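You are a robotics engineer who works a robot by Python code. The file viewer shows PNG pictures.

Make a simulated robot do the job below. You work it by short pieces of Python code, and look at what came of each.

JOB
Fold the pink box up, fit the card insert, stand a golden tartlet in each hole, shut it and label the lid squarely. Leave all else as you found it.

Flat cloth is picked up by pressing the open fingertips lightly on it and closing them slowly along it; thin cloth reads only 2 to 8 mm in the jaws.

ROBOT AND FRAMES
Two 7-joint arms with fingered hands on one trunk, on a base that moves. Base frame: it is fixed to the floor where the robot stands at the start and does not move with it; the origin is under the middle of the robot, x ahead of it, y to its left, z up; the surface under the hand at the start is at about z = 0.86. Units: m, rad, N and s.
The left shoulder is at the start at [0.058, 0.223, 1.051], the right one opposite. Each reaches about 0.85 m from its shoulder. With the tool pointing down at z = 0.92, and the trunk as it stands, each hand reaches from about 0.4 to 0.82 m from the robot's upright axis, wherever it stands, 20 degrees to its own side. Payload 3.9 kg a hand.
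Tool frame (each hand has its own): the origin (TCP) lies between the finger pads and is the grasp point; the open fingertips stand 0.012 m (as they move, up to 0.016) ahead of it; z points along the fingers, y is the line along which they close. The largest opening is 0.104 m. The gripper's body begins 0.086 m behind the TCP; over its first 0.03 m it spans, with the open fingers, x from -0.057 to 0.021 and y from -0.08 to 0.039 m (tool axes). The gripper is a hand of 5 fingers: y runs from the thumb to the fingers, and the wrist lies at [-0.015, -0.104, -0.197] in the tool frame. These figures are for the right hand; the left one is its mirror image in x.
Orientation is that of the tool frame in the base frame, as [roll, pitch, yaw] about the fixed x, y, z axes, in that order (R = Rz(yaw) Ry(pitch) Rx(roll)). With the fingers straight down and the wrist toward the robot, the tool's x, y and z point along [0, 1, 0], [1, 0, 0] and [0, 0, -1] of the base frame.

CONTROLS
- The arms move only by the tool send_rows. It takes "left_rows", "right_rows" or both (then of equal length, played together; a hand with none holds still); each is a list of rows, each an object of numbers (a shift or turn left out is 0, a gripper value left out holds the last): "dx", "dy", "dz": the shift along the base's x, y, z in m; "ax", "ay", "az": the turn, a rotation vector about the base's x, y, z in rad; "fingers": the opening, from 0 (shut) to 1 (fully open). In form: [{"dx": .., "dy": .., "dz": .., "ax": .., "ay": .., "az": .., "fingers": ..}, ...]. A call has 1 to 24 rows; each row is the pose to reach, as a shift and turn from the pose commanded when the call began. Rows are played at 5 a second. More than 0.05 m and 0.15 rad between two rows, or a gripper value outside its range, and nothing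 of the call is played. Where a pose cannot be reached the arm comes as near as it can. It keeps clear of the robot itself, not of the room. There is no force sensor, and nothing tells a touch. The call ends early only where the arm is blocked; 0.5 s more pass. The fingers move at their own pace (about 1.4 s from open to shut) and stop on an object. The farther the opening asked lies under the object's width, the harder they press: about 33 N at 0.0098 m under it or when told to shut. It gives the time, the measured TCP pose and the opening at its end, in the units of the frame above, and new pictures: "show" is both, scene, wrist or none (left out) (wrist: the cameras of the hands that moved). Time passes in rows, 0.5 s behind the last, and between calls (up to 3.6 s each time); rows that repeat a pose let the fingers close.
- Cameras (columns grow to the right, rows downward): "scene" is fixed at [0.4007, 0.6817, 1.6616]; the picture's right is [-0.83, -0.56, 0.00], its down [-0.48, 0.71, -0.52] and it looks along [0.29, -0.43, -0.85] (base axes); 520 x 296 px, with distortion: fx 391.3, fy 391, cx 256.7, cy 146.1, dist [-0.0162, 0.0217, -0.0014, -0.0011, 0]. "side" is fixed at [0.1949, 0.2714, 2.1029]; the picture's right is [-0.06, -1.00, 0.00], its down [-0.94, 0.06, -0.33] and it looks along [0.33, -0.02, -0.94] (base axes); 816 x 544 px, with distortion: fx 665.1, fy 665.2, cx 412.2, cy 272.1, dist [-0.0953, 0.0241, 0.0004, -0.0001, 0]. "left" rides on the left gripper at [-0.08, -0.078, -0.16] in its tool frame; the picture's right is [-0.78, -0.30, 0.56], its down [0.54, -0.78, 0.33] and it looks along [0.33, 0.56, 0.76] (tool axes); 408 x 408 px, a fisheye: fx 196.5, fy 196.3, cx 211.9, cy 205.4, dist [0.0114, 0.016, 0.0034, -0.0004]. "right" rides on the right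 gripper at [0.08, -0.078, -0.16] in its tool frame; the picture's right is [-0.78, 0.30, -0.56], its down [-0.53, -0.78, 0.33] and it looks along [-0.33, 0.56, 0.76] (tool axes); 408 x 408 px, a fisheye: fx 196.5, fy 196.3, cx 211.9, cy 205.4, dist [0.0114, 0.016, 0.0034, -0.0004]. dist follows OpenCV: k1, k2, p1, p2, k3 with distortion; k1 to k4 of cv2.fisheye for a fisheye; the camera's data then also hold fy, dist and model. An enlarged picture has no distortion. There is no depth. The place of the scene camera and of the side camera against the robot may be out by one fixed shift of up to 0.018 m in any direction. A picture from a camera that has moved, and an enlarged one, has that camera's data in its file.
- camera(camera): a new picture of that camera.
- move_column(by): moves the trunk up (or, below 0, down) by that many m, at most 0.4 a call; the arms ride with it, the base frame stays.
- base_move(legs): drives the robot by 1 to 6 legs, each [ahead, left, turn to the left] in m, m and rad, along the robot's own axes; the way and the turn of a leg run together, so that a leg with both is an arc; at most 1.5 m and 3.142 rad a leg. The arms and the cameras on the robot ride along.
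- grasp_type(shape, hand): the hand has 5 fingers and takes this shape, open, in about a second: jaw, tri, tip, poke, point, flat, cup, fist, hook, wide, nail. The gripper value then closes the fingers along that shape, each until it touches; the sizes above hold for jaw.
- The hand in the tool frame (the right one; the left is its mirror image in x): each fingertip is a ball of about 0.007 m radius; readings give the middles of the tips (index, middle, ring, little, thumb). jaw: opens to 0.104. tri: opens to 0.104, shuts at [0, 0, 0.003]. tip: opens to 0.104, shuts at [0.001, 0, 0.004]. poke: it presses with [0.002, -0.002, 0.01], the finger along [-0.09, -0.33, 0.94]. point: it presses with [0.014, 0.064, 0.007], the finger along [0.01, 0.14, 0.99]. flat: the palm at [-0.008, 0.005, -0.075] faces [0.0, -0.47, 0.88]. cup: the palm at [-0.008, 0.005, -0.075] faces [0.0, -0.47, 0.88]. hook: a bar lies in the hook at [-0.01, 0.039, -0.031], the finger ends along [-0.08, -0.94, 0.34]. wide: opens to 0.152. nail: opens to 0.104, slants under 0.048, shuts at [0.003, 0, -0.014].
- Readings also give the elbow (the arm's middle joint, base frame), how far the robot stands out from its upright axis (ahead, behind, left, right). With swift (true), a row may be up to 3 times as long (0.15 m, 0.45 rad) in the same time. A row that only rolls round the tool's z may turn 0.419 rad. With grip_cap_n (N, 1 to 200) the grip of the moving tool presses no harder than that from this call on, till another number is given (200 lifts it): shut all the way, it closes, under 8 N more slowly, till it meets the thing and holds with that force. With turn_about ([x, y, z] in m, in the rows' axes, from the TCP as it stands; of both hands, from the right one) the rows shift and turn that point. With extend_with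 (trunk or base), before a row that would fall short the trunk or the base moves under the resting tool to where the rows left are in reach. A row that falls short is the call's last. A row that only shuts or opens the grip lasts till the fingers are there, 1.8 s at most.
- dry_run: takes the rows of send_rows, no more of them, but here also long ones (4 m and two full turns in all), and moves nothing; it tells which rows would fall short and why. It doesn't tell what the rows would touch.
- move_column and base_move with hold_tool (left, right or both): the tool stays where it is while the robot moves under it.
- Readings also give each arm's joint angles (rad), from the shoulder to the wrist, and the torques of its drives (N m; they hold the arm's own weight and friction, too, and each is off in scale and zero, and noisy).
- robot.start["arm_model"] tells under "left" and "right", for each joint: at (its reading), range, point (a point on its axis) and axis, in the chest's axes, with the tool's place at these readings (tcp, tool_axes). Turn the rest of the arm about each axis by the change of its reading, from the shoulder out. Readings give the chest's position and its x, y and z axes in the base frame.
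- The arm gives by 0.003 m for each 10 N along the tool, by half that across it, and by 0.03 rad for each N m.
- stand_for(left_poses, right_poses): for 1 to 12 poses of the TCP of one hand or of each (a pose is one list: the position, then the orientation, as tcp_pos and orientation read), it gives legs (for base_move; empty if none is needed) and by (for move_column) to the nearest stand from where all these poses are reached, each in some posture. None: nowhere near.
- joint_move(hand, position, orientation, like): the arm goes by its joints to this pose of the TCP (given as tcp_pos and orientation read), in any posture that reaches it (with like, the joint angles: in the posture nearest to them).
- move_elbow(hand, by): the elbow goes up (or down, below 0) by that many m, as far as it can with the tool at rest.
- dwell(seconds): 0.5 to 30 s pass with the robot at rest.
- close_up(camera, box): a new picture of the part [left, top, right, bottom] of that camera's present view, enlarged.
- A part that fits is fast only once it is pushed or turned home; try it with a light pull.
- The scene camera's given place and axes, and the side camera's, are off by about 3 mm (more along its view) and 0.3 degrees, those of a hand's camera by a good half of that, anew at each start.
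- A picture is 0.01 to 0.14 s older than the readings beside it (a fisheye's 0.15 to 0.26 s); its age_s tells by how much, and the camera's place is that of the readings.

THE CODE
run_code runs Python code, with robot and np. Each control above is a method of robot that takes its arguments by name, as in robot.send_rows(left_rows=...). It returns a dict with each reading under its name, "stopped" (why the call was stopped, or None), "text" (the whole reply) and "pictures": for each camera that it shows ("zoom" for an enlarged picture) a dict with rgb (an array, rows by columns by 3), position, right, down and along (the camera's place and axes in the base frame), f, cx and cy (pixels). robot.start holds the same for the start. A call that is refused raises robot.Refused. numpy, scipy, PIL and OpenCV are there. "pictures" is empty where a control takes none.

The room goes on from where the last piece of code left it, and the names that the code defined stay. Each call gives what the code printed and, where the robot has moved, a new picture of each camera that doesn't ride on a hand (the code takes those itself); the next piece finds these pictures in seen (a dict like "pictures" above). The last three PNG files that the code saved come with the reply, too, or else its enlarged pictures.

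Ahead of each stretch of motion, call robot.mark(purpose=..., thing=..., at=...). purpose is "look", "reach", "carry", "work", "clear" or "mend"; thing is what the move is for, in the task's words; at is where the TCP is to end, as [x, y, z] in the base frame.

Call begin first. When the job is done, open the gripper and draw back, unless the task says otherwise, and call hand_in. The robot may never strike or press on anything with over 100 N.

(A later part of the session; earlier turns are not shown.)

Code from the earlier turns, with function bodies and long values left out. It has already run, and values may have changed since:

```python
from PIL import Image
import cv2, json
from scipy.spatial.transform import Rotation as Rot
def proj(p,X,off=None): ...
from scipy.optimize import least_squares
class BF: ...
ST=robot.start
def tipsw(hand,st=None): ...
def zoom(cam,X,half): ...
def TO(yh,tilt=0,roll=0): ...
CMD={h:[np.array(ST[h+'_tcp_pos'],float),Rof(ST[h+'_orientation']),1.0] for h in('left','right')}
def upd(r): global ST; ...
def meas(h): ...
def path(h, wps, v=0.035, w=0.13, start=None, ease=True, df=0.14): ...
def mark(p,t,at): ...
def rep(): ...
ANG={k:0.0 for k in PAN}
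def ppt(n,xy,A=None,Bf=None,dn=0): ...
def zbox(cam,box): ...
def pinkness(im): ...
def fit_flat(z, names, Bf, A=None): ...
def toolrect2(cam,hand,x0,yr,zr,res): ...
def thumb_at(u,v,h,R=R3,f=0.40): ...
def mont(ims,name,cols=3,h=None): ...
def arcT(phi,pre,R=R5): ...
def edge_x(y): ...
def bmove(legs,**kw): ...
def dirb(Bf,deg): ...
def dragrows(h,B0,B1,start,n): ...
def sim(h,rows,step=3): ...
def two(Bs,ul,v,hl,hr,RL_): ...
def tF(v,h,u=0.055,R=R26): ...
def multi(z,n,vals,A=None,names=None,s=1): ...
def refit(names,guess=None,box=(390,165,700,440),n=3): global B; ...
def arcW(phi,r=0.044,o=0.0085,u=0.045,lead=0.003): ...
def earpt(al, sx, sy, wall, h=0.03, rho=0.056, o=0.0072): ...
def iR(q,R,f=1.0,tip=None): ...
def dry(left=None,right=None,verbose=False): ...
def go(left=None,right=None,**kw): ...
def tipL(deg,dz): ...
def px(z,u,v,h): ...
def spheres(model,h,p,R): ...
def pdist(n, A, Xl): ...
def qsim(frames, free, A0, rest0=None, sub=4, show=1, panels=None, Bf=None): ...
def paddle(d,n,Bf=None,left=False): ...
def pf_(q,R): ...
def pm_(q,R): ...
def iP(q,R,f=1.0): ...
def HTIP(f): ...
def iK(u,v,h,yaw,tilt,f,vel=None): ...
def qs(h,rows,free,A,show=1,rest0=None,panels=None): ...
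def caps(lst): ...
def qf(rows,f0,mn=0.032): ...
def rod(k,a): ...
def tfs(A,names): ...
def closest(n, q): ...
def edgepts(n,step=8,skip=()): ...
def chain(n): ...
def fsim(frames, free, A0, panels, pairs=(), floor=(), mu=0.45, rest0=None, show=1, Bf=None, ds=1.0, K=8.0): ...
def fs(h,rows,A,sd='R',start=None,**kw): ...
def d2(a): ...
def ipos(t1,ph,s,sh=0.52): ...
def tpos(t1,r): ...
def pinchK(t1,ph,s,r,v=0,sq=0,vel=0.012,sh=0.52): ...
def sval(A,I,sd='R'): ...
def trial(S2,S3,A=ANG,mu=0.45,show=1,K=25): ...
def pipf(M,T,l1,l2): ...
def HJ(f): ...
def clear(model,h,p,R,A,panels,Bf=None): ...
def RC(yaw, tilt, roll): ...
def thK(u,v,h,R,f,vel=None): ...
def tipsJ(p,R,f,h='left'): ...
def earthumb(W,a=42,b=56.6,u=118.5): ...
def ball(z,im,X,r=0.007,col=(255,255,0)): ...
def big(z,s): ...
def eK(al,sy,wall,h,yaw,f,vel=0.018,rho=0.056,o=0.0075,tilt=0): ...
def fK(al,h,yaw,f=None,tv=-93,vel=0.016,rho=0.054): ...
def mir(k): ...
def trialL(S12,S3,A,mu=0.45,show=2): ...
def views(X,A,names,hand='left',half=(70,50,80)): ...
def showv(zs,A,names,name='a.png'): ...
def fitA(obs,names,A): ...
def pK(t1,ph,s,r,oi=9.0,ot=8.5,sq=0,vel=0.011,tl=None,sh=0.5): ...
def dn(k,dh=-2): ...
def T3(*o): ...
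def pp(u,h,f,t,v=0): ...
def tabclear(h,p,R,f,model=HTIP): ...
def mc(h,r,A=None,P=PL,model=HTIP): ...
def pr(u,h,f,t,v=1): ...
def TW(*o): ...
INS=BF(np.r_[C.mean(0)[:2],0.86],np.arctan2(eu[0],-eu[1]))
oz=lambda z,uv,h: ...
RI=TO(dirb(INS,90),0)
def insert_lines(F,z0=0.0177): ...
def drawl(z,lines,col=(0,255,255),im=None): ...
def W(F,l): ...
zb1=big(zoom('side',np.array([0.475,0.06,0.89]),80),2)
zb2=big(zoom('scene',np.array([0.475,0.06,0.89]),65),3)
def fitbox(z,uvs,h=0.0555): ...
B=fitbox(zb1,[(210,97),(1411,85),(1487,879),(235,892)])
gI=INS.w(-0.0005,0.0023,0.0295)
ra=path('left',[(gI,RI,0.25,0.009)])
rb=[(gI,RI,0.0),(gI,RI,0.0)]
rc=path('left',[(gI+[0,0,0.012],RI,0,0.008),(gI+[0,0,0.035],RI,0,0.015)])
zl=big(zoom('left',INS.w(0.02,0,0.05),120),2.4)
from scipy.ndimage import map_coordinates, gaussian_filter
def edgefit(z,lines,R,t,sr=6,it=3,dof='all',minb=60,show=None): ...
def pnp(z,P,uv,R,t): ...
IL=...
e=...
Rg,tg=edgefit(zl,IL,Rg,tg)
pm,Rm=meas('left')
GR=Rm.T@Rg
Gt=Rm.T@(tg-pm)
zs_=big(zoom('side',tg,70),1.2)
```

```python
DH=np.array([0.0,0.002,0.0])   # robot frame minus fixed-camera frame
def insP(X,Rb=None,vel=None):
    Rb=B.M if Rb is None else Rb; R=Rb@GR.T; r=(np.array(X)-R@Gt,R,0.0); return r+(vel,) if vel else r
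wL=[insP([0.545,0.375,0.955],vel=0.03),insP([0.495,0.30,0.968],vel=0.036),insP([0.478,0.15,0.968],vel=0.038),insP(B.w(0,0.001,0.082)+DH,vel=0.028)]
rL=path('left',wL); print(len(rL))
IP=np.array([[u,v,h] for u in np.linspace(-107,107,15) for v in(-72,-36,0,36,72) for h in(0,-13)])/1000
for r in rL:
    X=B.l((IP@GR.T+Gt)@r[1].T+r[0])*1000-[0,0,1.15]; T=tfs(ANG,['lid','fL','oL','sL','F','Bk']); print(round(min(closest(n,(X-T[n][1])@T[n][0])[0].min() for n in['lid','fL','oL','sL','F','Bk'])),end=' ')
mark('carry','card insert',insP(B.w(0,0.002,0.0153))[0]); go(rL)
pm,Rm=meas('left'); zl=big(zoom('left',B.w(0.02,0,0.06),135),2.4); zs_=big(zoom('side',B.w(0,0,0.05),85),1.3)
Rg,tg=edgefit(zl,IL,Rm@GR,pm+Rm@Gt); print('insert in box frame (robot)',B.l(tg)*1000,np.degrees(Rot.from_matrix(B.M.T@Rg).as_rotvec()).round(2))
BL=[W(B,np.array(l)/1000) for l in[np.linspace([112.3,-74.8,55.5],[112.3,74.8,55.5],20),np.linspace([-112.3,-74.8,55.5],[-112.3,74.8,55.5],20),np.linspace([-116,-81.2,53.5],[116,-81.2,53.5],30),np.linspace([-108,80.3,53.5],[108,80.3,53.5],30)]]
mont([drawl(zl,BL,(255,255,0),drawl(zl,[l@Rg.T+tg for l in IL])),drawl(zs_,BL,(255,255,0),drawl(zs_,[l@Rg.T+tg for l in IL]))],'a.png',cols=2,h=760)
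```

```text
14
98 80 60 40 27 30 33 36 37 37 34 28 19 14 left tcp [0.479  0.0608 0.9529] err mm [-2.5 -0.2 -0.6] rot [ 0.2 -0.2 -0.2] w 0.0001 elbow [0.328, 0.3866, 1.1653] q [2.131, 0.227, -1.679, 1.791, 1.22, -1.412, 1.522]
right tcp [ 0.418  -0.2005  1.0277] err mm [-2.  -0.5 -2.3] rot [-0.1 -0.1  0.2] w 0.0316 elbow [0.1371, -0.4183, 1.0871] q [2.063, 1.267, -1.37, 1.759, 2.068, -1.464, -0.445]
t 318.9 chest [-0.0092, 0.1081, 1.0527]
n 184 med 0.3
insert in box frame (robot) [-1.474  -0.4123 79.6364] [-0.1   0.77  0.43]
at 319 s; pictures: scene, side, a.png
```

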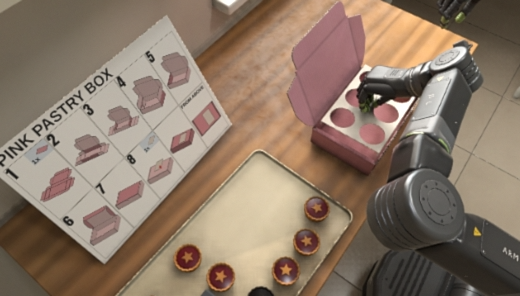

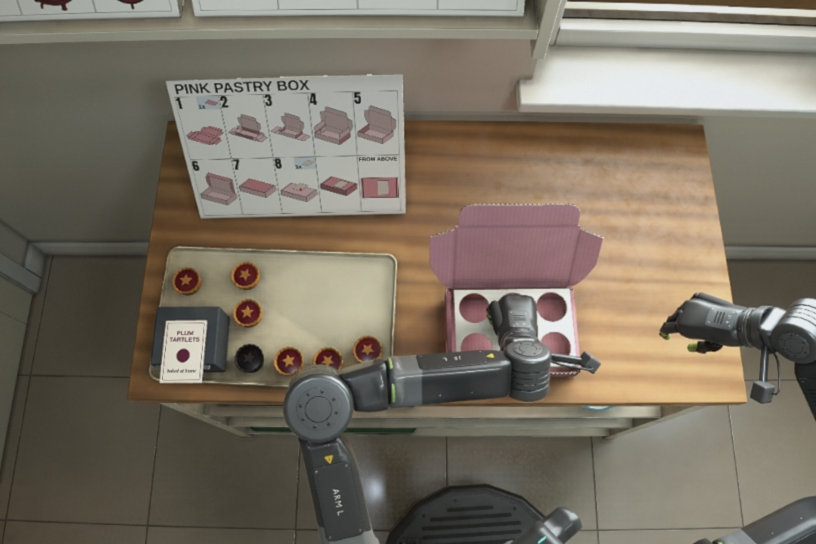

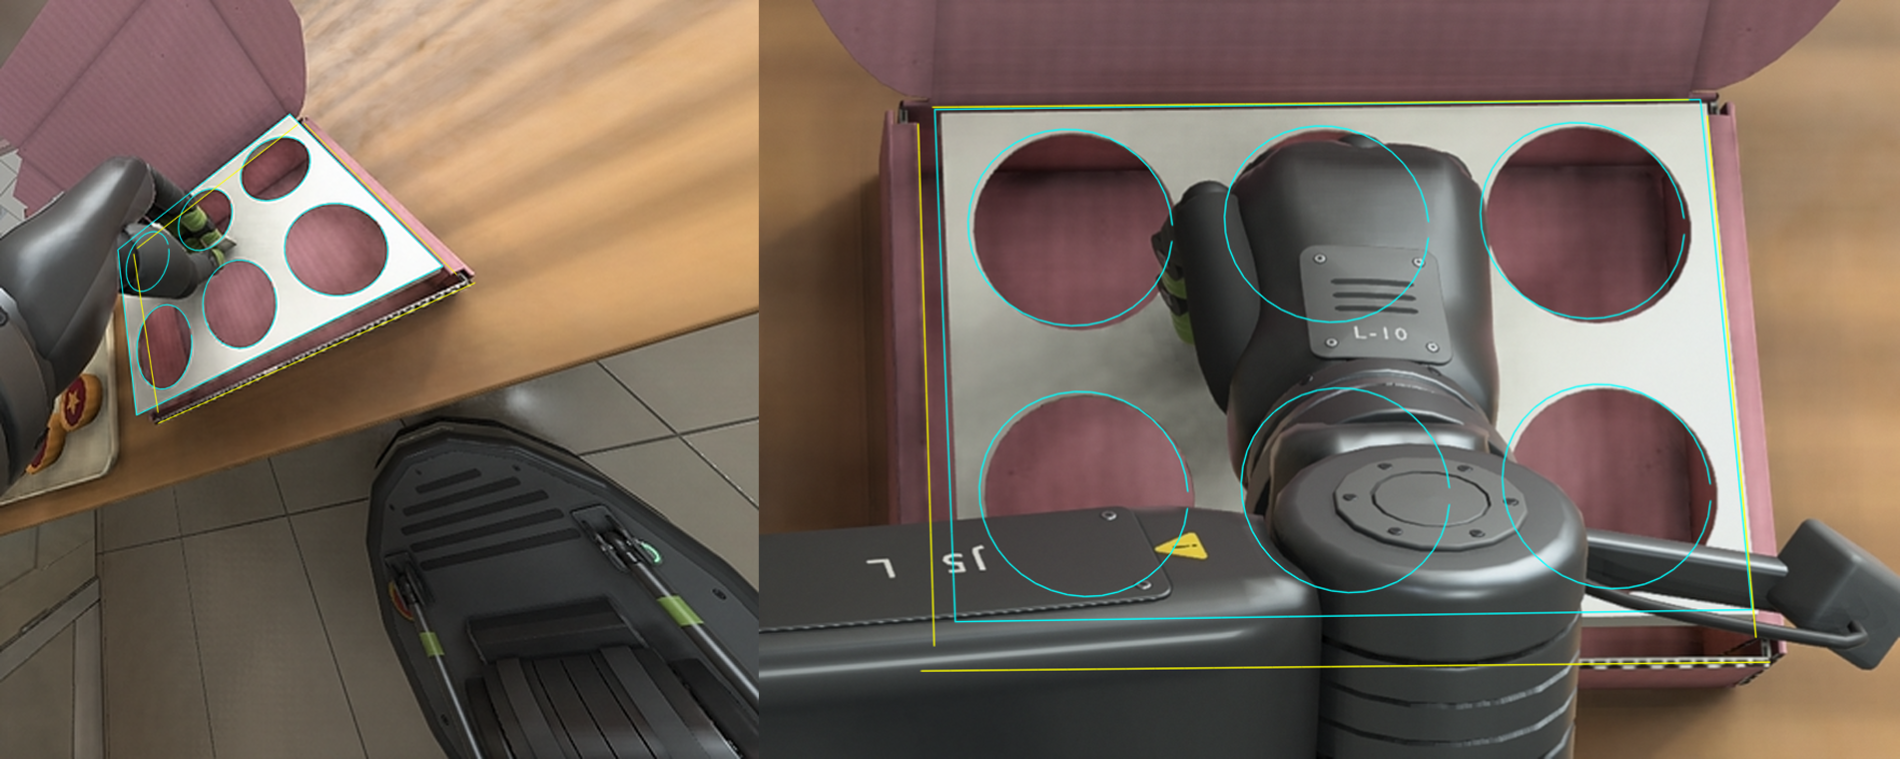

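```python
p0,R0,_=CMD['left']
dR=B.M@Rot.from_rotvec(np.radians([0.1,-0.7,-0.4])).as_matrix()@B.M.T; R1=dR@R0
d=B.M@np.array([-0.0002,0.0030,0])
p1=p0+d+[0,0,-0.0646]
rL=path('left',[(p0+d+[0,0,-0.008],R1,0,0.008),(p0+d+[0,0,-0.05],R1,0,0.014),(p1,R1,0,0.007)]); print(len(rL))
go(rL); rep()
pm,Rm=meas('left'); zl=big(zoom('left',B.w(0.02,0,0.02),135),2.4); zs_=big(zoom('side',B.w(0,0,0.03),85),1.3)
Rg,tg=edgefit(zl,IL,Rm@GR,pm+Rm@Gt,minb=40); print('insert in box frame (robot)',B.l(tg)*1000,np.degrees(Rot.from_matrix(B.M.T@Rg).as_rotvec()).round(2))
IT=[W(B,l+[0,0.002,0.0155]) for l in IL]
mont([drawl(zl,BL,(255,255,0),drawl(zl,[l@Rg.T+tg for l in IL])),drawl(zs_,BL,(255,255,0),drawl(zs_,IT))],'a.png',cols=2,h=760)
```

```text
8
left tcp [0.4822 0.0596 0.8909] err mm [-2.4 -1.5  2. ] rot [0.2 0.2 0.2] w 0.0001 elbow [0.3403, 0.3854, 1.1336] q [2.012, 0.22, -1.759, 1.817, 1.077, -1.351, 1.606]
right tcp [ 0.417  -0.1997  1.0281] err mm [-3.   0.3 -1.9] rot [-0.1  0.   0.2] w 0.0316 elbow [0.136, -0.4203, 1.0884] q [2.053, 1.269, -1.377, 1.761, 2.065, -1.456, -0.45]
t 321.1 chest [-0.0109, 0.1072, 1.0556]
left tips(box mm) [[5.0, 8.6, 27.5], [-11.6, 9.0, 27.5], [-27.9, 5.1, 30.5], [-43.7, 5.8, 42.8], [-1.0, -3.3, 26.9]] 
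  tool [[-5.0, 7.6, 3.9], [11.6, 7.1, 3.8], [27.7, 2.6, 0.5], [43.5, 3.2, -11.8], [0.4, -4.7, 3.7]] tq [14.06, 1.67, 5.98, -2.18, -0.86, -0.15, -0.05]
right tips(box mm) [[240.4, -41.7, 164.1], [269.1, -46.2, 214.6], [279.2, -33.2, 223.3], [285.1, -23.5, 229.7], [283.5, -62.7, 165.1]] 
  tool [[0.2, 23.7, 4.0], [-8.8, -4.0, -46.5], [-25.0, -7.0, -55.2], [-36.3, -7.9, -61.6], [-0.6, -24.2, 3.0]] tq [10.89, -3.39, 7.16, -0.26, 0.29, 0.8, 0.14]
n 163 med 0.38
insert in box frame (robot) [ 0.3221  2.1172 17.6294] [-0.29 -0.1   0.21]
at 321 s; pictures: scene, side, a.png
```

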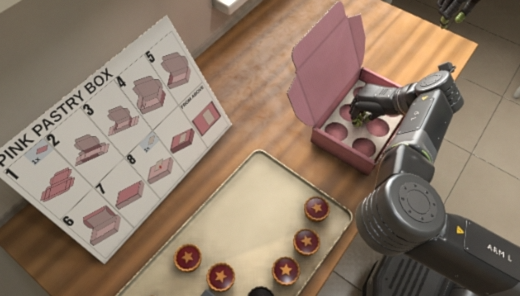

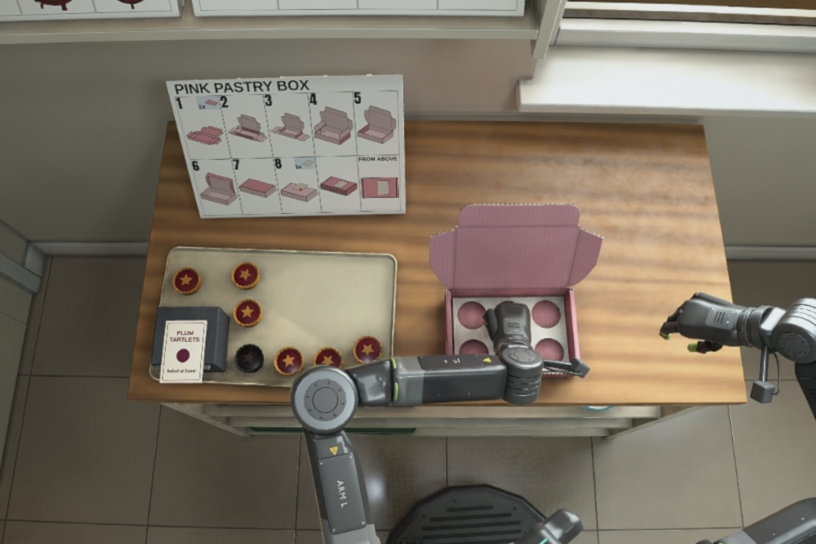

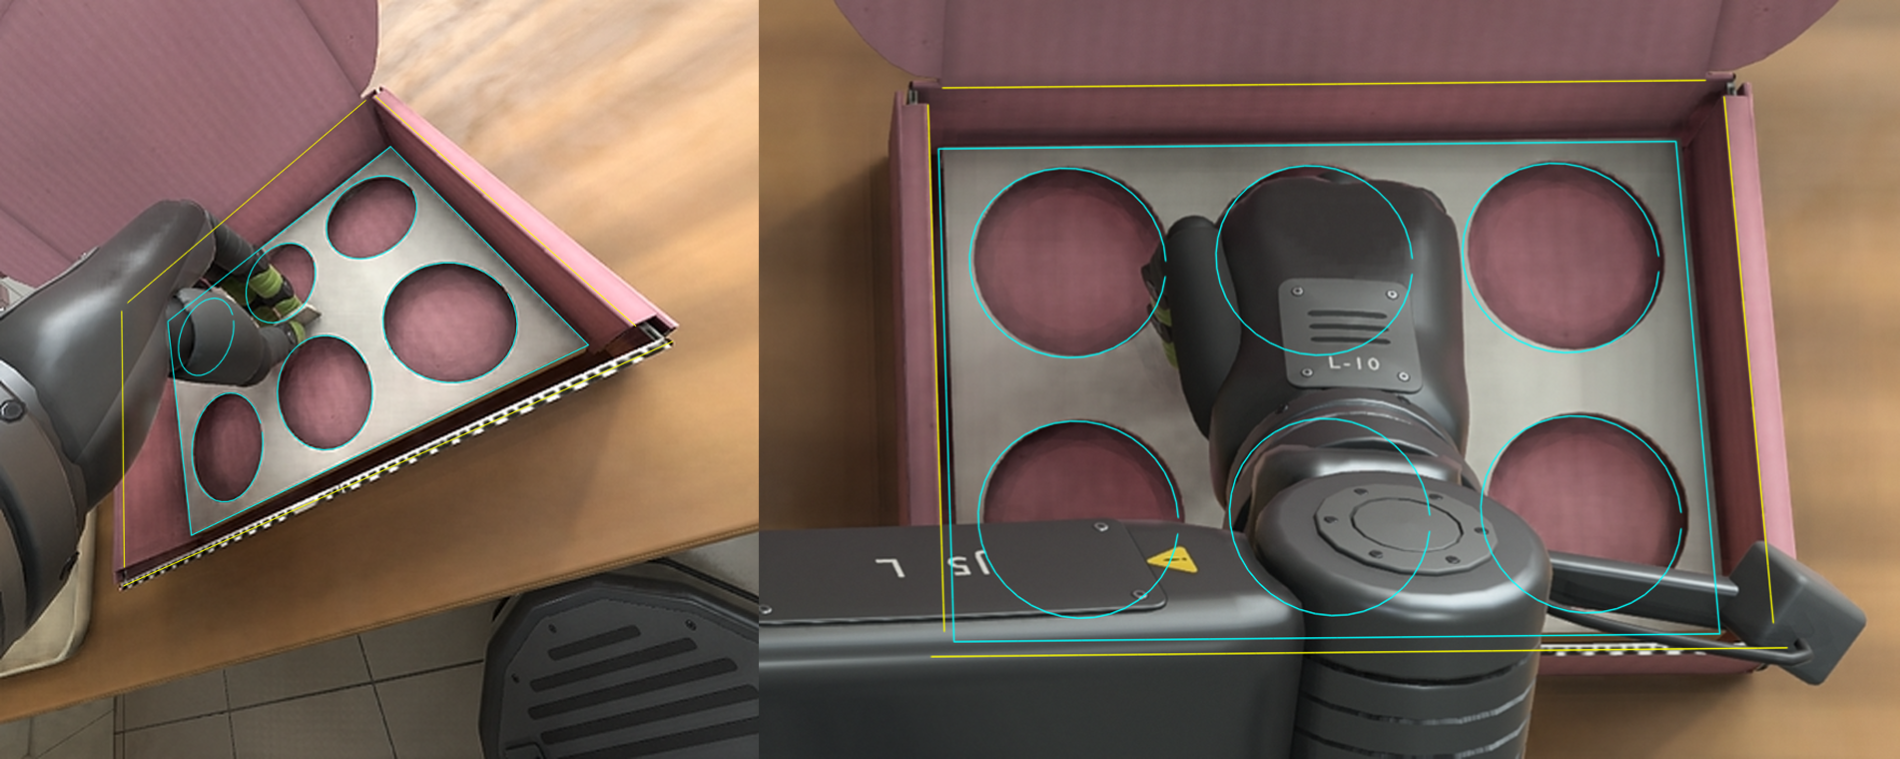

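```python
p1,R1,_=CMD['left']; p1=p1+B.M@np.array([-0.0008,0,0])
rows=[(p1,R1,0.0),(p1,R1,0.2)]+path('left',[(p1+[0,0,0.03],R1,0.25,0.018),(p1+[-0.005,0.04,0.085],TO(dirb(B,82),0),0.5,0.035)],start=(p1,R1,0.2))
mark('clear','card insert',rows[-1][0]); go(qf(rows,0.0))
upd(robot.grasp_type(shape='tip',hand='left')); CMD['left'][2]=1.0
z1=big(zoom('side',np.array([0.52,0.62,0.9]),75),1.6); z2=big(zbox('scene',(140,190,330,296)),2.6)
Image.fromarray(z1['rgb']).save('a.png'); Image.fromarray(z2['rgb']).save('b.png'); zl=big(zoom('left',np.array([0.52,0.5,0.88]),90),2); Image.fromarray(zl['rgb']).save('c.png'); print(z1['rgb'].shape,z2['rgb'].shape)
```

```text
left tcp [0.4772 0.0997 0.9762] err mm [-2.4 -2.2  2.3] rot [-0.1 -0.  -0.1] w 0.0491 elbow [0.3149, 0.4325, 1.1676] q [2.124, 0.372, -1.625, 1.822, 1.318, -1.377, 1.316]
right tcp [ 0.4171 -0.2     1.0278] err mm [-2.9  0.  -2.2] rot [-0.1  0.   0.2] w 0.0316 elbow [0.1381, -0.422, 1.0919] q [2.047, 1.269, -1.379, 1.759, 2.065, -1.452, -0.454]
t 323.9 chest [-0.0109, 0.1072, 1.058]
(867, 1306, 3) (767, 1352, 3)
at 325 s; pictures: scene, side, a.png, b.png, c.png
```

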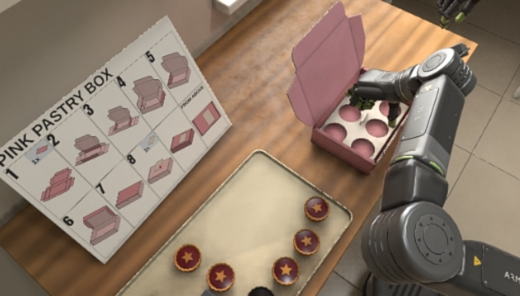

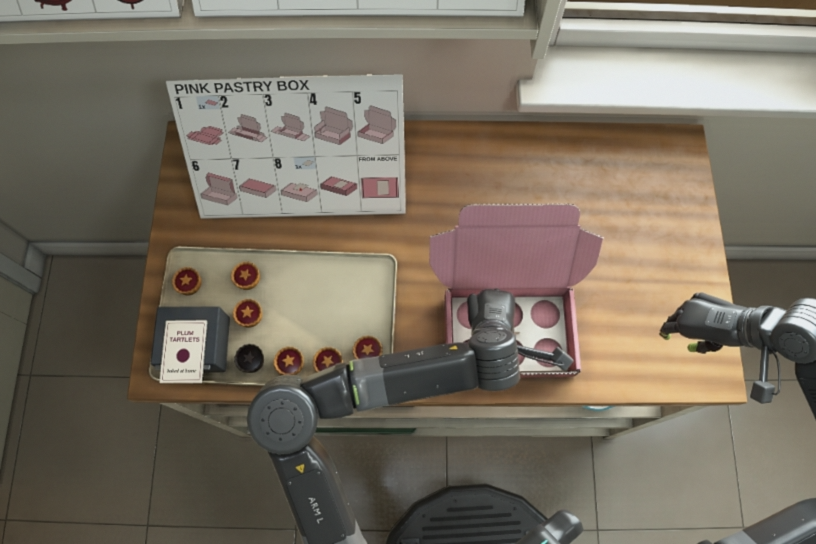

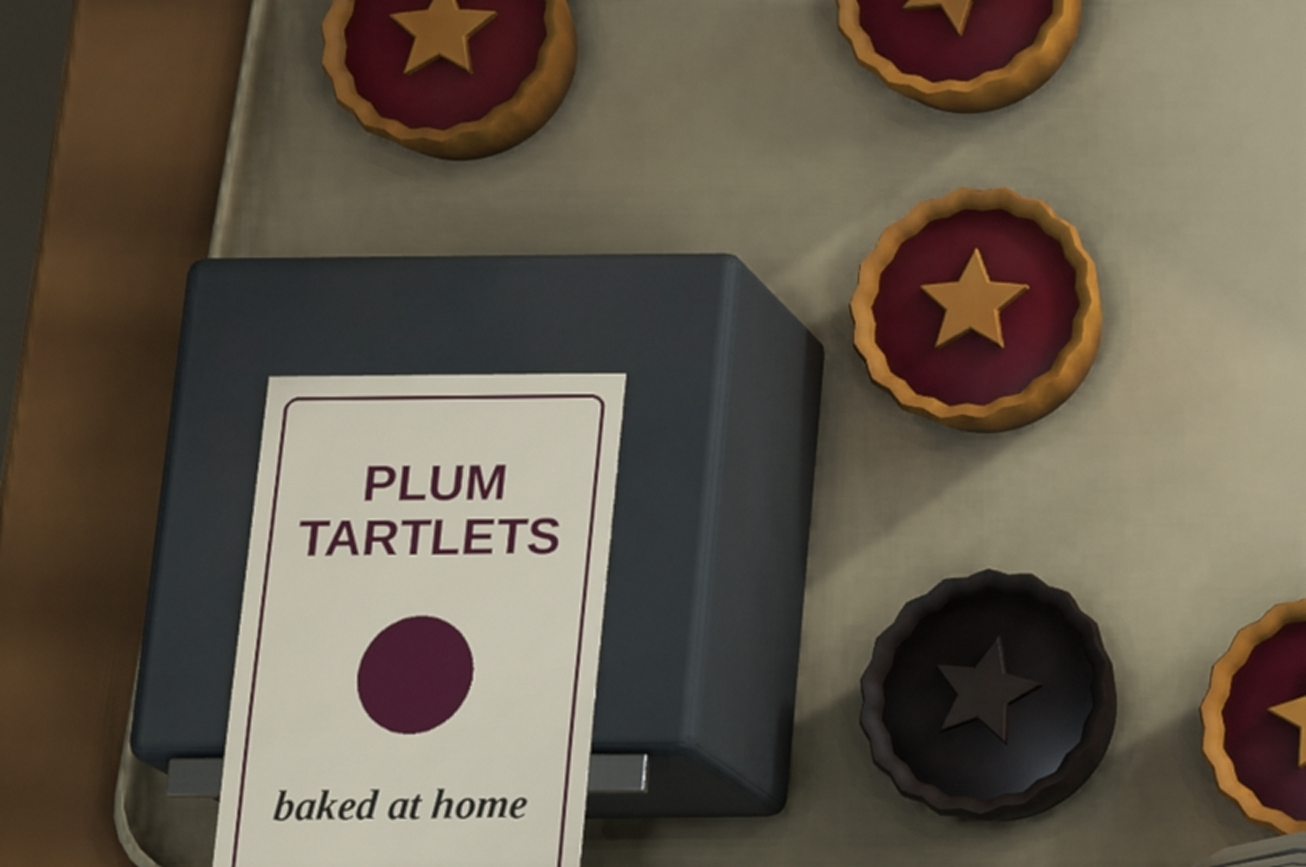

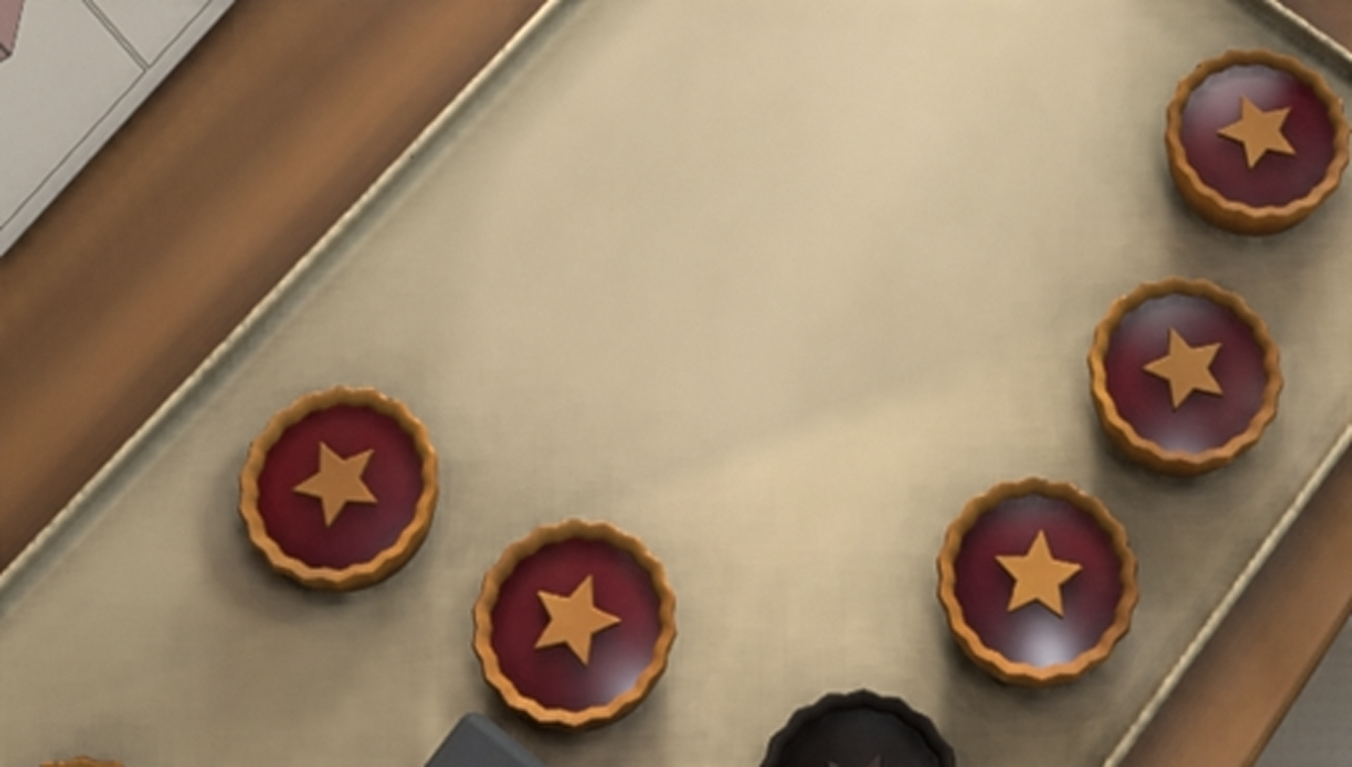

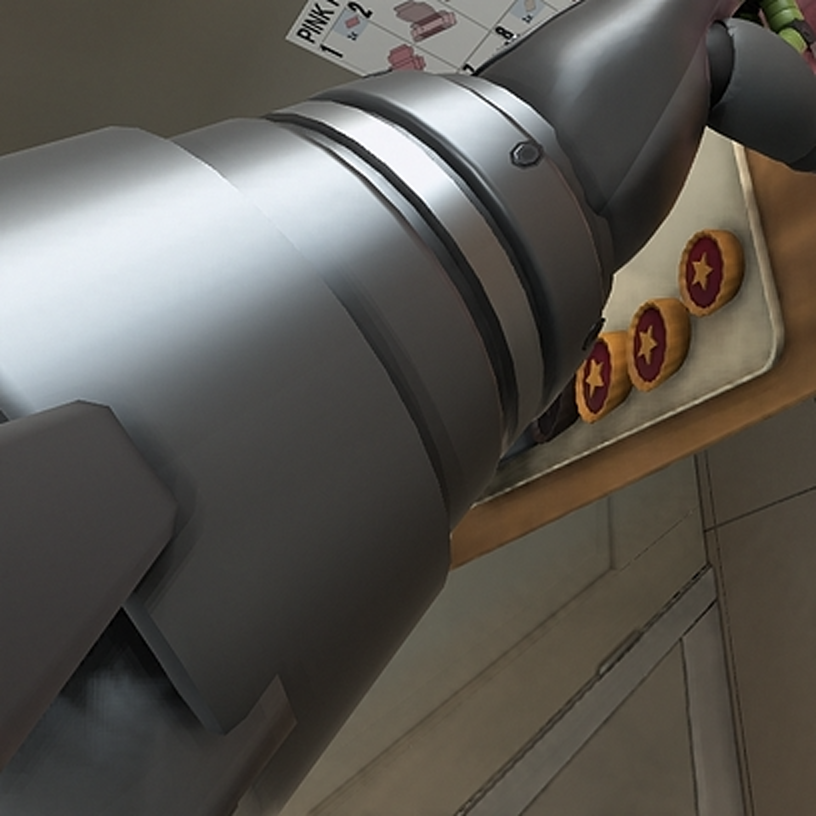

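```python
X,e=TW((z1,np.array((733.,256))),(z2,np.array((470.,714)))); print('disp corner',X,e); HD=X[2]
for uv in[(190,260),(735,255),(697,752),(131,755)]: print('disp top',oz(z1,uv,HD))
for uv in[(824,348),(785,814)]: print('disp foot',oz(z1,uv,0.8645))
X,e=TW((z1,np.array((975.,302))),(z2,np.array((576.,619)))); print('star',X,e)
X,e=TW((z1,np.array((973.5,303.5))),(z2,np.array((575.,621)))); print('rim centre',X,e)
zr=X[2]; print('dia',np.linalg.norm(oz(z2,(473,621),zr)-oz(z2,(677,621),zr)),np.linalg.norm(oz(z1,(850,303),zr)-oz(z1,(1097,303),zr)))
t=np.linspace(0,2*np.pi,60)
def circ(c,r,z): return np.c_[c[0]+r*np.cos(t),c[1]+r*np.sin(t),np.full(len(t),z)]
TART=[(0.4655,0.3287),(0.4475,0.4032),(0.452,0.4759),(0.5504,0.5556),(0.6269,0.5619),(0.6221,0.6786)]
zq=big(zoom('left',np.array([0.4655,0.3287,0.875]),22),1.6); zp=big(zoom('side',np.array([0.6221,0.6786,0.875]),26),1.1); zo=big(zoom('scene',np.array([0.4655,0.3287,0.875]),26),2)
def tl(c,d=0): c=np.array(c)+[0,d]; return [circ(c,0.0268,0.888),circ(c,0.0225,0.8645)]
mont([drawl(zq,tl(TART[0],0.0015)),drawl(zp,tl(TART[5])),drawl(zo,tl(TART[0]))],'a.png',cols=2,h=600)
```

```text
disp corner [0.5485 0.5955 0.9373] [[-0.1, 0.7], [-0.4, -0.5]]
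disp top [0.5543 0.7125 0.9373]
disp top [0.5489 0.595  0.9373]
disp top [0.4405 0.5986 0.9373]
disp top [0.4465 0.7169 0.9373]
disp foot [0.5482 0.5948 0.8645]
disp foot [0.4413 0.5996 0.8645]
star [0.5502 0.5551 0.8877] [[-0.1, 0.3], [-0.2, -0.2]]
rim centre [0.5501 0.5556 0.8869] [[0.0, -0.0], [0.0, 0.0]]
dia 0.05514133086990564 0.05548462806422147
at 325 s; pictures: a.png
```

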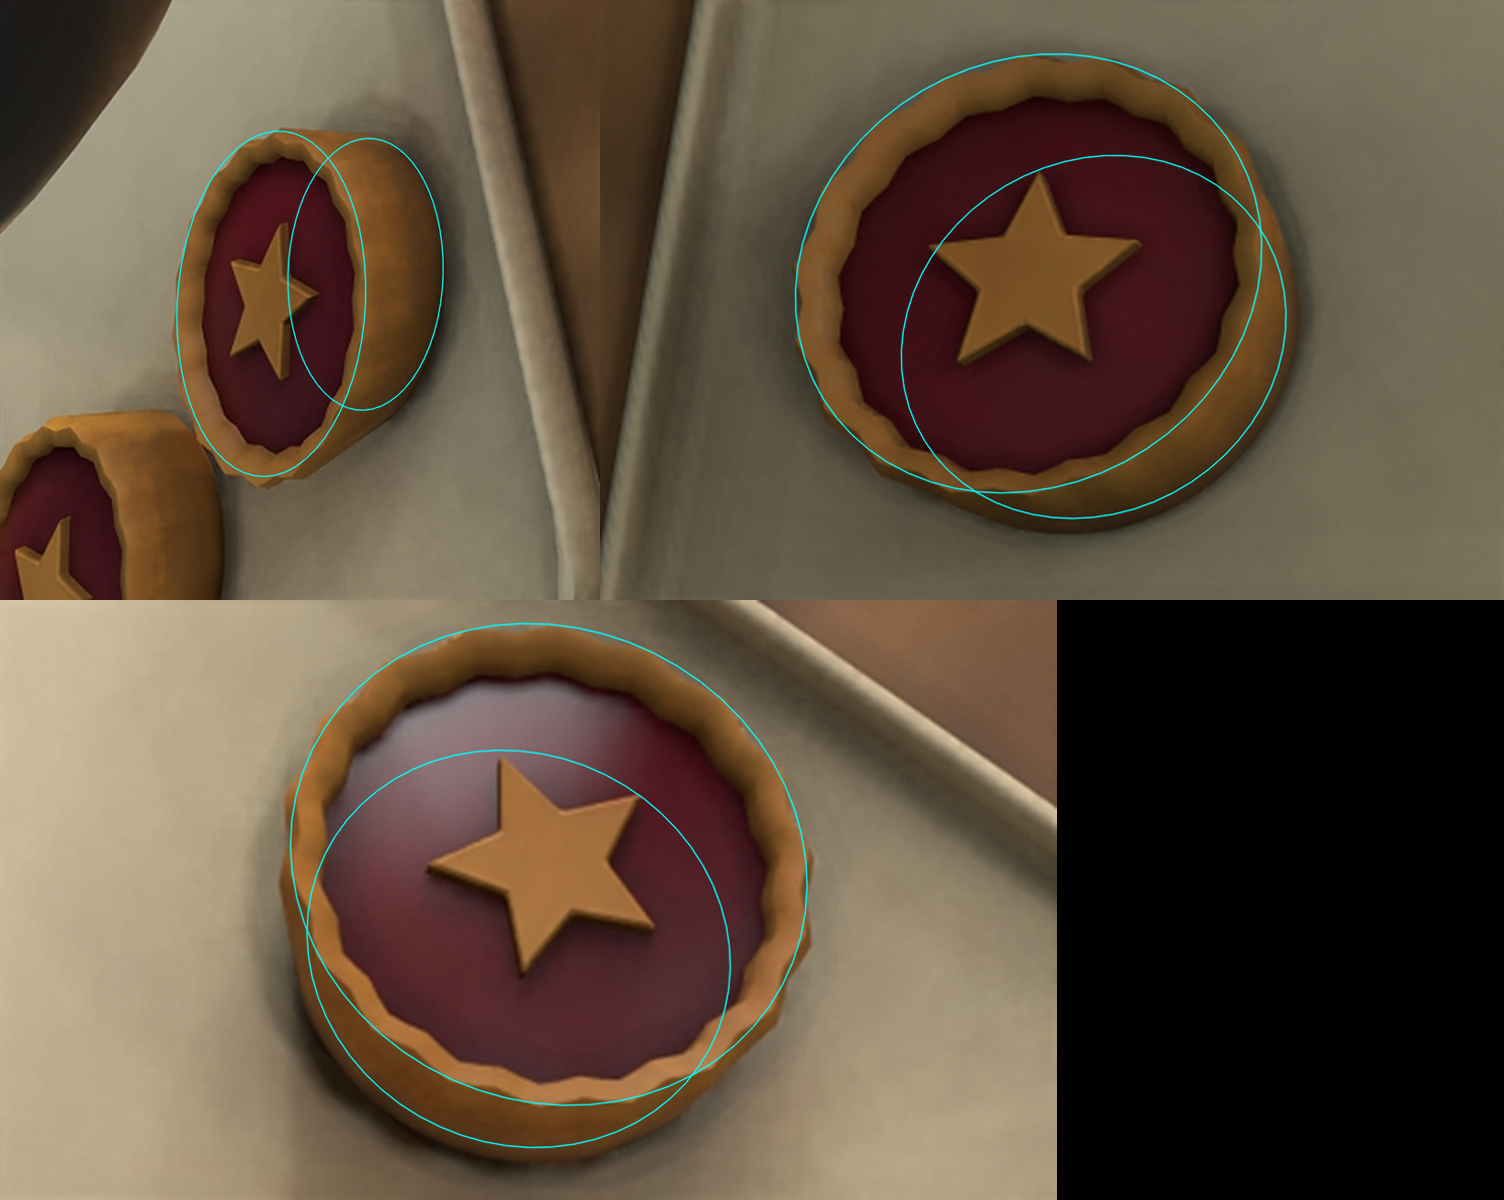

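```python
ANG.update(F=86,Bk=87,lid=-27,fR=8,fL=0)
def cyl(X,c,r,top): d=np.linalg.norm(X[:,:2]-c,axis=1)-r; dz=X[:,2]-top; return np.where((d>0)&(dz>0),np.hypot(d,dz),np.maximum(d,dz))
def boxd(X,lo,hi): return np.linalg.norm(np.clip(lo-X,0,None)+np.clip(X-hi,0,None),axis=1)
HOLES={'BR':(71,39.5),'BM':(0,39.5),'BL':(-71,39.5),'FR':(71,-35.5),'FM':(0,-35.5),'FL':(-71,-35.5)}
def placeclear(k,yaw,f,others):
    R=TO(dirb(B,yaw),0); p=B.w(HOLES[k][0]/1000,HOLES[k][1]/1000,0.0275); c=clear(HTIP(f),'left',p,R,ANG,['F','Bk','lid','fL','fR','iL','iR','sL','sR']); c.pop('floor')
    n,x,rd=spheres(HTIP(f),'left',p,R); X=B.l(x)
    for o in others: g=(cyl(X,np.array(HOLES[o])/1000,0.0275,0.0265)-rd)*1000; c[o]=(round(g.min(),1),n[g.argmin()])
    g=(boxd(X,np.array([-0.018,0.0005,0]),np.array([0.018,0.0035,0.031]))-rd)*1000; c['tab']=(round(g.min(),1),n[g.argmin()])
    return min(c.items(),key=lambda k:k[1][0])
order=['BR','FR','BM','FM','BL','FL']
for i,k in enumerate(order):
    print(k,[(y,placeclear(k,y,0.60,order[:i])[0],float(placeclear(k,y,0.60,order[:i])[1][0])) for y in(10,20,30,35,40,45,50,55,60,70,120,135)])
def pickclear(i,a,f,rest):
    R=TO([np.cos(np.radians(a)),np.sin(np.radians(a)),0],0); n,x,rd=spheres(HTIP(f),'left',np.r_[TART[i],0.8865],R); c={}
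    g=boxd(x,np.array([0.438,0.594,0]),np.array([0.552,0.717,0.939]))-rd; c['disp']=(round(g.min()*1000),n[g.argmin()])
    for j in rest: g=cyl(x,np.array((TART+[(0.461,0.552)])[j]),0.0275,0.888)-rd; c[j]=(round(g.min()*1000),n[g.argmin()])
    return min(c.items(),key=lambda k:k[1][0])
for i in range(6): print(i,[(a,pickclear(i,a,0.72,list(range(i+1,7)))) for a in(-45,-30,-15,0,15,30)])
```

```text
BR [(10, 'iR', -8.3), (20, 'iR', -8.6), (30, 'iR', -7.9), (35, 'iR', -7.0), (40, 'iR', -5.0), (45, 'iR', -2.5), (50, 'Bk', -1.6), (55, 'Bk', -4.1), (60, 'lid', -6.3), (70, 'lid', -8.6), (120, 'lid', -9.1), (135, 'Bk', -3.4)]
FR [(10, 'iR', -8.3), (20, 'iR', -8.6), (30, 'iR', -7.9), (35, 'iR', -7.0), (40, 'iR', -5.0), (45, 'iR', -2.5), (50, 'iR', 0.2), (55, 'iR', 3.3), (60, 'F', 2.2), (70, 'F', -0.6), (120, 'F', 2.2), (135, 'iR', 6.4)]
BM [(10, 'BR', -0.5), (20, 'lid', -1.1), (30, 'lid', -1.3), (35, 'lid', -0.9), (40, 'lid', -1.2), (45, 'lid', -1.5), (50, 'Bk', -1.6), (55, 'Bk', -4.1), (60, 'lid', -6.3), (70, 'lid', -8.6), (120, 'lid', -9.1), (135, 'Bk', -3.4)]
FM [(10, 'FR', -0.5), (20, 'FR', 2.6), (30, 'FR', 7.6), (35, 'FR', 10.5), (40, 'tab', 9.7), (45, 'tab', 6.4), (50, 'tab', 3.1), (55, 'tab', -0.1), (60, 'tab', -3.5), (70, 'tab', -6.6), (120, 'tab', -4.6), (135, 'tab', 5.6)]
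BL [(10, 'iL', -4.0), (20, 'iL', -2.2), (30, 'lid', -1.3), (35, 'lid', -0.9), (40, 'lid', -1.2), (45, 'lid', -1.5), (50, 'Bk', -1.6), (55, 'Bk', -4.1), (60, 'lid', -6.3), (70, 'lid', -8.6), (120, 'lid', -9.1), (135, 'Bk', -3.4)]
FL [(10, 'iL', -4.0), (20, 'iL', -2.2), (30, 'iL', 0.6), (35, 'iL', 2.4), (40, 'iL', 4.3), (45, 'iL', 6.4), (50, 'F', 6.1), (55, 'F', 4.0), (60, 'F', 2.2), (70, 'F', -0.6), (120, 'F', 2.2), (135, 'iL', 2.3)]
0 [(-45, (1, (11, 'thumb'))), (-30, (1, (21, 'thumb'))), (-15, (1, (33, 'thumb'))), (0, (1, (37, 'curl'))), (15, (1, (36, 'curl'))), (30, (1, (35, 'curl')))]
1 [(-45, (2, (20, 'thumb'))), (-30, (2, (31, 'thumb'))), (-15, (2, (35, 'curl'))), (0, (2, (34, 'curl'))), (15, (2, (33, 'curl'))), (30, (2, (27, 'index')))]
2 [(-45, (6, (25, 'thumb'))), (-30, (6, (37, 'thumb'))), (-15, (6, (37, 'curl'))), (0, (6, (36, 'curl'))), (15, (6, (35, 'curl'))), (30, (6, (28, 'index')))]
3 [(-45, ('disp', (0, 'thumb'))), (-30, ('disp', (4, 'curl'))), (-15, ('disp', (-4, 'curl'))), (0, ('disp', (-6, 'curl'))), (15, ('disp', (-7, 'curl'))), (30, ('disp', (-8, 'curl')))]
4 [(-45, ('disp', (36, 'thumb'))), (-30, ('disp', (31, 'thumb'))), (-15, ('disp', (31, 'thumb'))), (0, ('disp', (37, 'thumb'))), (15, ('disp', (45, 'thumb'))), (30, ('disp', (44, 'curl')))]
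5 [(-45, ('disp', (32, 'thumb'))), (-30, ('disp', (24, 'thumb'))), (-15, ('disp', (20, 'thumb'))), (0, ('disp', (19, 'thumb'))), (15, ('disp', (20, 'thumb'))), (30, ('disp', (24, 'thumb')))]
at 325 s; pictures: none, as the robot has not moved
```

```python
ERR=np.array([-0.0022,-0.0003,0.0012])   # usual measured minus commanded, left arm
def RA(a,roll=0): return TO([np.cos(np.radians(a)),np.sin(np.radians(a)),0],0)@Rot.from_euler('y',roll,degrees=True).as_matrix()
def RB(yaw,roll=0): return TO(dirb(B,yaw),0)@Rot.from_euler('y',roll,degrees=True).as_matrix()
PC=np.array([0,0,0.0035])   # middle between the two tip balls in the tool frame
JOB=[(0,-20,'BR',47,0),(1,-18,'FR',56,0),(2,-18,'FM',42,0),(3,-22,'BM',35,15),(4,-15,'BL',35,15),(5,0,'FL',47,0)]
print(RA(0,15)[:,2])
def pickpose(j): i,a,k,yaw,ro=JOB[j]; R=RA(a,ro); return np.r_[TART[i],0.8838]+[0,0.0015,0]-ERR-R@PC,R
def holepose(j,h): i,a,k,yaw,ro=JOB[j]; R=RB(yaw,ro); return B.w(HOLES[k][0]/1000,HOLES[k][1]/1000,h/1000)+[0,0.001,0]-ERR-R@PC,R
def topick(j,pre=(),start=None,f=0.70):
    p,R=pickpose(j); return qf(path('left',list(pre)+[(p+[0,0,0.045],R,f,0.042),(p,R,f,0.016)],start=start,w=0.14),(start or CMD['left'])[2])
def tocarry(j):
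    p,R=pickpose(j); q,Rq=holepose(j,58); top=0.86+0.098
    mid=np.array([(p[0]+q[0])/2-0.015*(p[0]>0.52),p[1]*0.5+q[1]*0.5,top])
    return path('left',[(p+[0,0,0.03],R,0,0.02),(p*0.82+q*0.18+[0,0,0]*np.array(1)+[0,0,top-0.012-(p[2]*0.82+q[2]*0.18)],None,0,0.036),(np.r_[q[:2]+(p-q)[:2]/np.linalg.norm((p-q)[:2])*0.035,top],Rq,0,0.042),(q+[0,0,0.02],Rq,0,0.025),(q,Rq,0,0.016)],start=(p,R,0),w=0.14)
def pathclear(rows,held):
    m=(99,'')
    for p,R,f in rows:
        c=clear(HTIP(max(f,0.5)),'left',p,R,ANG,['F','Bk','lid','fL','fR','iL','iR','sL','sR','oL']); c.pop('floor'); k=min(c,key=lambda k:c[k][0]); m=min(m,(c[k][0],k+':'+c[k][1]))
        n,x,rd=spheres(HTIP(max(f,0.5)),'left',p,R); g=boxd(x,np.array([0.438,0.594,0]),np.array([0.552,0.717,0.939]))-rd; m=min(m,(round(g.min()*1000,1),'disp:'+n[g.argmin()]))
        if held:
            c0=p+R@PC; X=np.vstack([circ(c0,0.0275,c0[2]+0.004),circ(c0,0.024,c0[2]-0.0195)]); Xl=B.l(X)*1000-[0,0,1.15]; T=tfs(ANG,['F','Bk','lid','fL','iL','iR','sL','oL'])
            for n in['F','Bk','lid','fL','iL','iR','sL','oL']: m=min(m,(round(closest(n,(Xl-T[n][1])@T[n][0])[0].min()-1.15,1),n+':tart'))
            m=min(m,(round(boxd(X,np.array([0.438,0.594,0]),np.array([0.552,0.717,0.939])).min()*1000,1),'disp:tart'))
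    return m
for j in range(6): r=tocarry(j); print(j,len(r),pathclear(r,True),pathclear([(*holepose(j,23.5),0.52)],False),pathclear([(*pickpose(j),0.70)],False))
ra=topick(0,pre=[(np.array([0.468,0.26,0.965]),RA(-15),0.8,0.042)]); print(len(ra),pathclear(ra,False))
```

```text
[ 0.      0.2588 -0.9659]
0 14 (7.5, 'Bk:index') (-4.3, 'lid:curl') (99, '')
1 15 (12.5, 'F:thumb') (5.2, 'iR:index') (99, '')
2 15 (np.float64(17.2), 'iL:tart') (14.5, 'F:thumb') (np.float64(72.6), 'disp:curl')
3 17 (np.float64(9.1), 'disp:tart') (8.2, 'lid:curl') (np.float64(10.7), 'disp:curl')
4 16 (5.6, 'iL:thumb') (4.5, 'iL:thumb') (np.float64(32.9), 'disp:thumb')
5 19 (np.float64(6.7), 'disp:thumb') (7.8, 'iL:thumb') (np.float64(21.7), 'disp:thumb')
10 (45.9, 'lid:index')
at 325 s; pictures: none, as the robot has not moved
```

```python
def pc2(k,yaw,ro,others):
    R=RB(yaw,ro); m=(99,'')
    for f,sh in((0.52,0),(0.575,-0.0015)):
        p=B.w(HOLES[k][0]/1000,HOLES[k][1]/1000,0.0235)-R@PC+R[:,1]*sh; c=clear(HTIP(f),'left',p,R,ANG,['F','Bk','lid','fL','fR','iL','iR','sL','sR']); c.pop('floor')
        n,x,rd=spheres(HTIP(f),'left',p,R); X=B.l(x)
        for o in others: g=(cyl(X,np.array(HOLES[o])/1000,0.0275,0.0265)-rd)*1000; c[o]=(round(g.min(),1),n[g.argmin()])
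        g=(boxd(X,np.array([-0.018,0.0005,0]),np.array([0.018,0.0035,0.031]))-rd)*1000; c['tab']=(round(g.min(),1),n[g.argmin()])
        kk=min(c,key=lambda k:c[k][0]); m=min(m,(float(c[kk][0]),kk+':'+c[kk][1]))
    return m
order=['BR','FR','FM','BM','BL','FL']
for i,k in enumerate(order):
    res=sorted([(pc2(k,y,ro,order[:i]),y,ro) for y in range(24,66,3) for ro in(-10,-5,0,4,8,12,16)],reverse=True); print(k,res[:4])
```

```text
BR [((-0.3, 'iR:index'), 51, 4), ((-0.9, 'iR:index'), 54, 8), ((-1.2, 'Bk:index'), 54, 4), ((-1.6, 'iR:index'), 57, 12)]
FR [((5.6, 'F:thumb'), 51, -10), ((4.4, 'iR:index'), 48, -10), ((4.3, 'F:thumb'), 54, -5), ((4.3, 'F:thumb'), 54, -10)]
FM [((12.2, 'FR:index'), 36, 0), ((12.0, 'tab:index'), 36, -5), ((11.6, 'FR:index'), 36, 4), ((11.4, 'FR:index'), 33, -10)]
BM [((8.7, 'BR:index'), 33, 12), ((8.2, 'lid:curl'), 36, 12), ((8.1, 'tab:thumb'), 36, 16), ((8.1, 'BR:index'), 33, 16)]
BL [((6.7, 'iL:thumb'), 45, 16), ((6.6, 'lid:curl'), 45, 12), ((5.6, 'Bk:index'), 48, 16), ((5.3, 'iL:thumb'), 42, 16)]
FL [((6.8, 'F:thumb'), 48, 0), ((6.7, 'F:thumb'), 48, 4), ((6.6, 'iL:thumb'), 45, 4), ((6.5, 'F:thumb'), 45, 8)]
at 325 s; pictures: none, as the robot has not moved
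```

```python
res=sorted([(pc2('BR',y,ro,[]),y,ro) for y in list(range(-70,-20,5))+list(range(115,160,5)) for ro in(-16,-12,-8,-4,0,4,8,12,16)],reverse=True); print(res[:8])
for y,ro in[(135,-12),(130,-12),(-50,8)]:
    R=RB(y,ro); p=B.w(0.071,0.0395,0.06); rows=path('left',[(p,R,1)]); print(y,ro,len(rows),dry(rows))
```

```text
[((6.2, 'iR:index'), -40, 16), ((4.9, 'iR:index'), -40, 12), ((4.4, 'iR:thumb'), 140, -12), ((4.4, 'iR:thumb'), 140, -16), ((3.9, 'Bk:thumb'), -45, 16), ((3.9, 'Bk:thumb'), -45, 12), ((3.9, 'Bk:thumb'), -45, 8), ((3.9, 'Bk:index'), 135, -16)]
135 -12 9 True
130 -12 8 True
-50 8 19 True
at 325 s; pictures: scene, side
```

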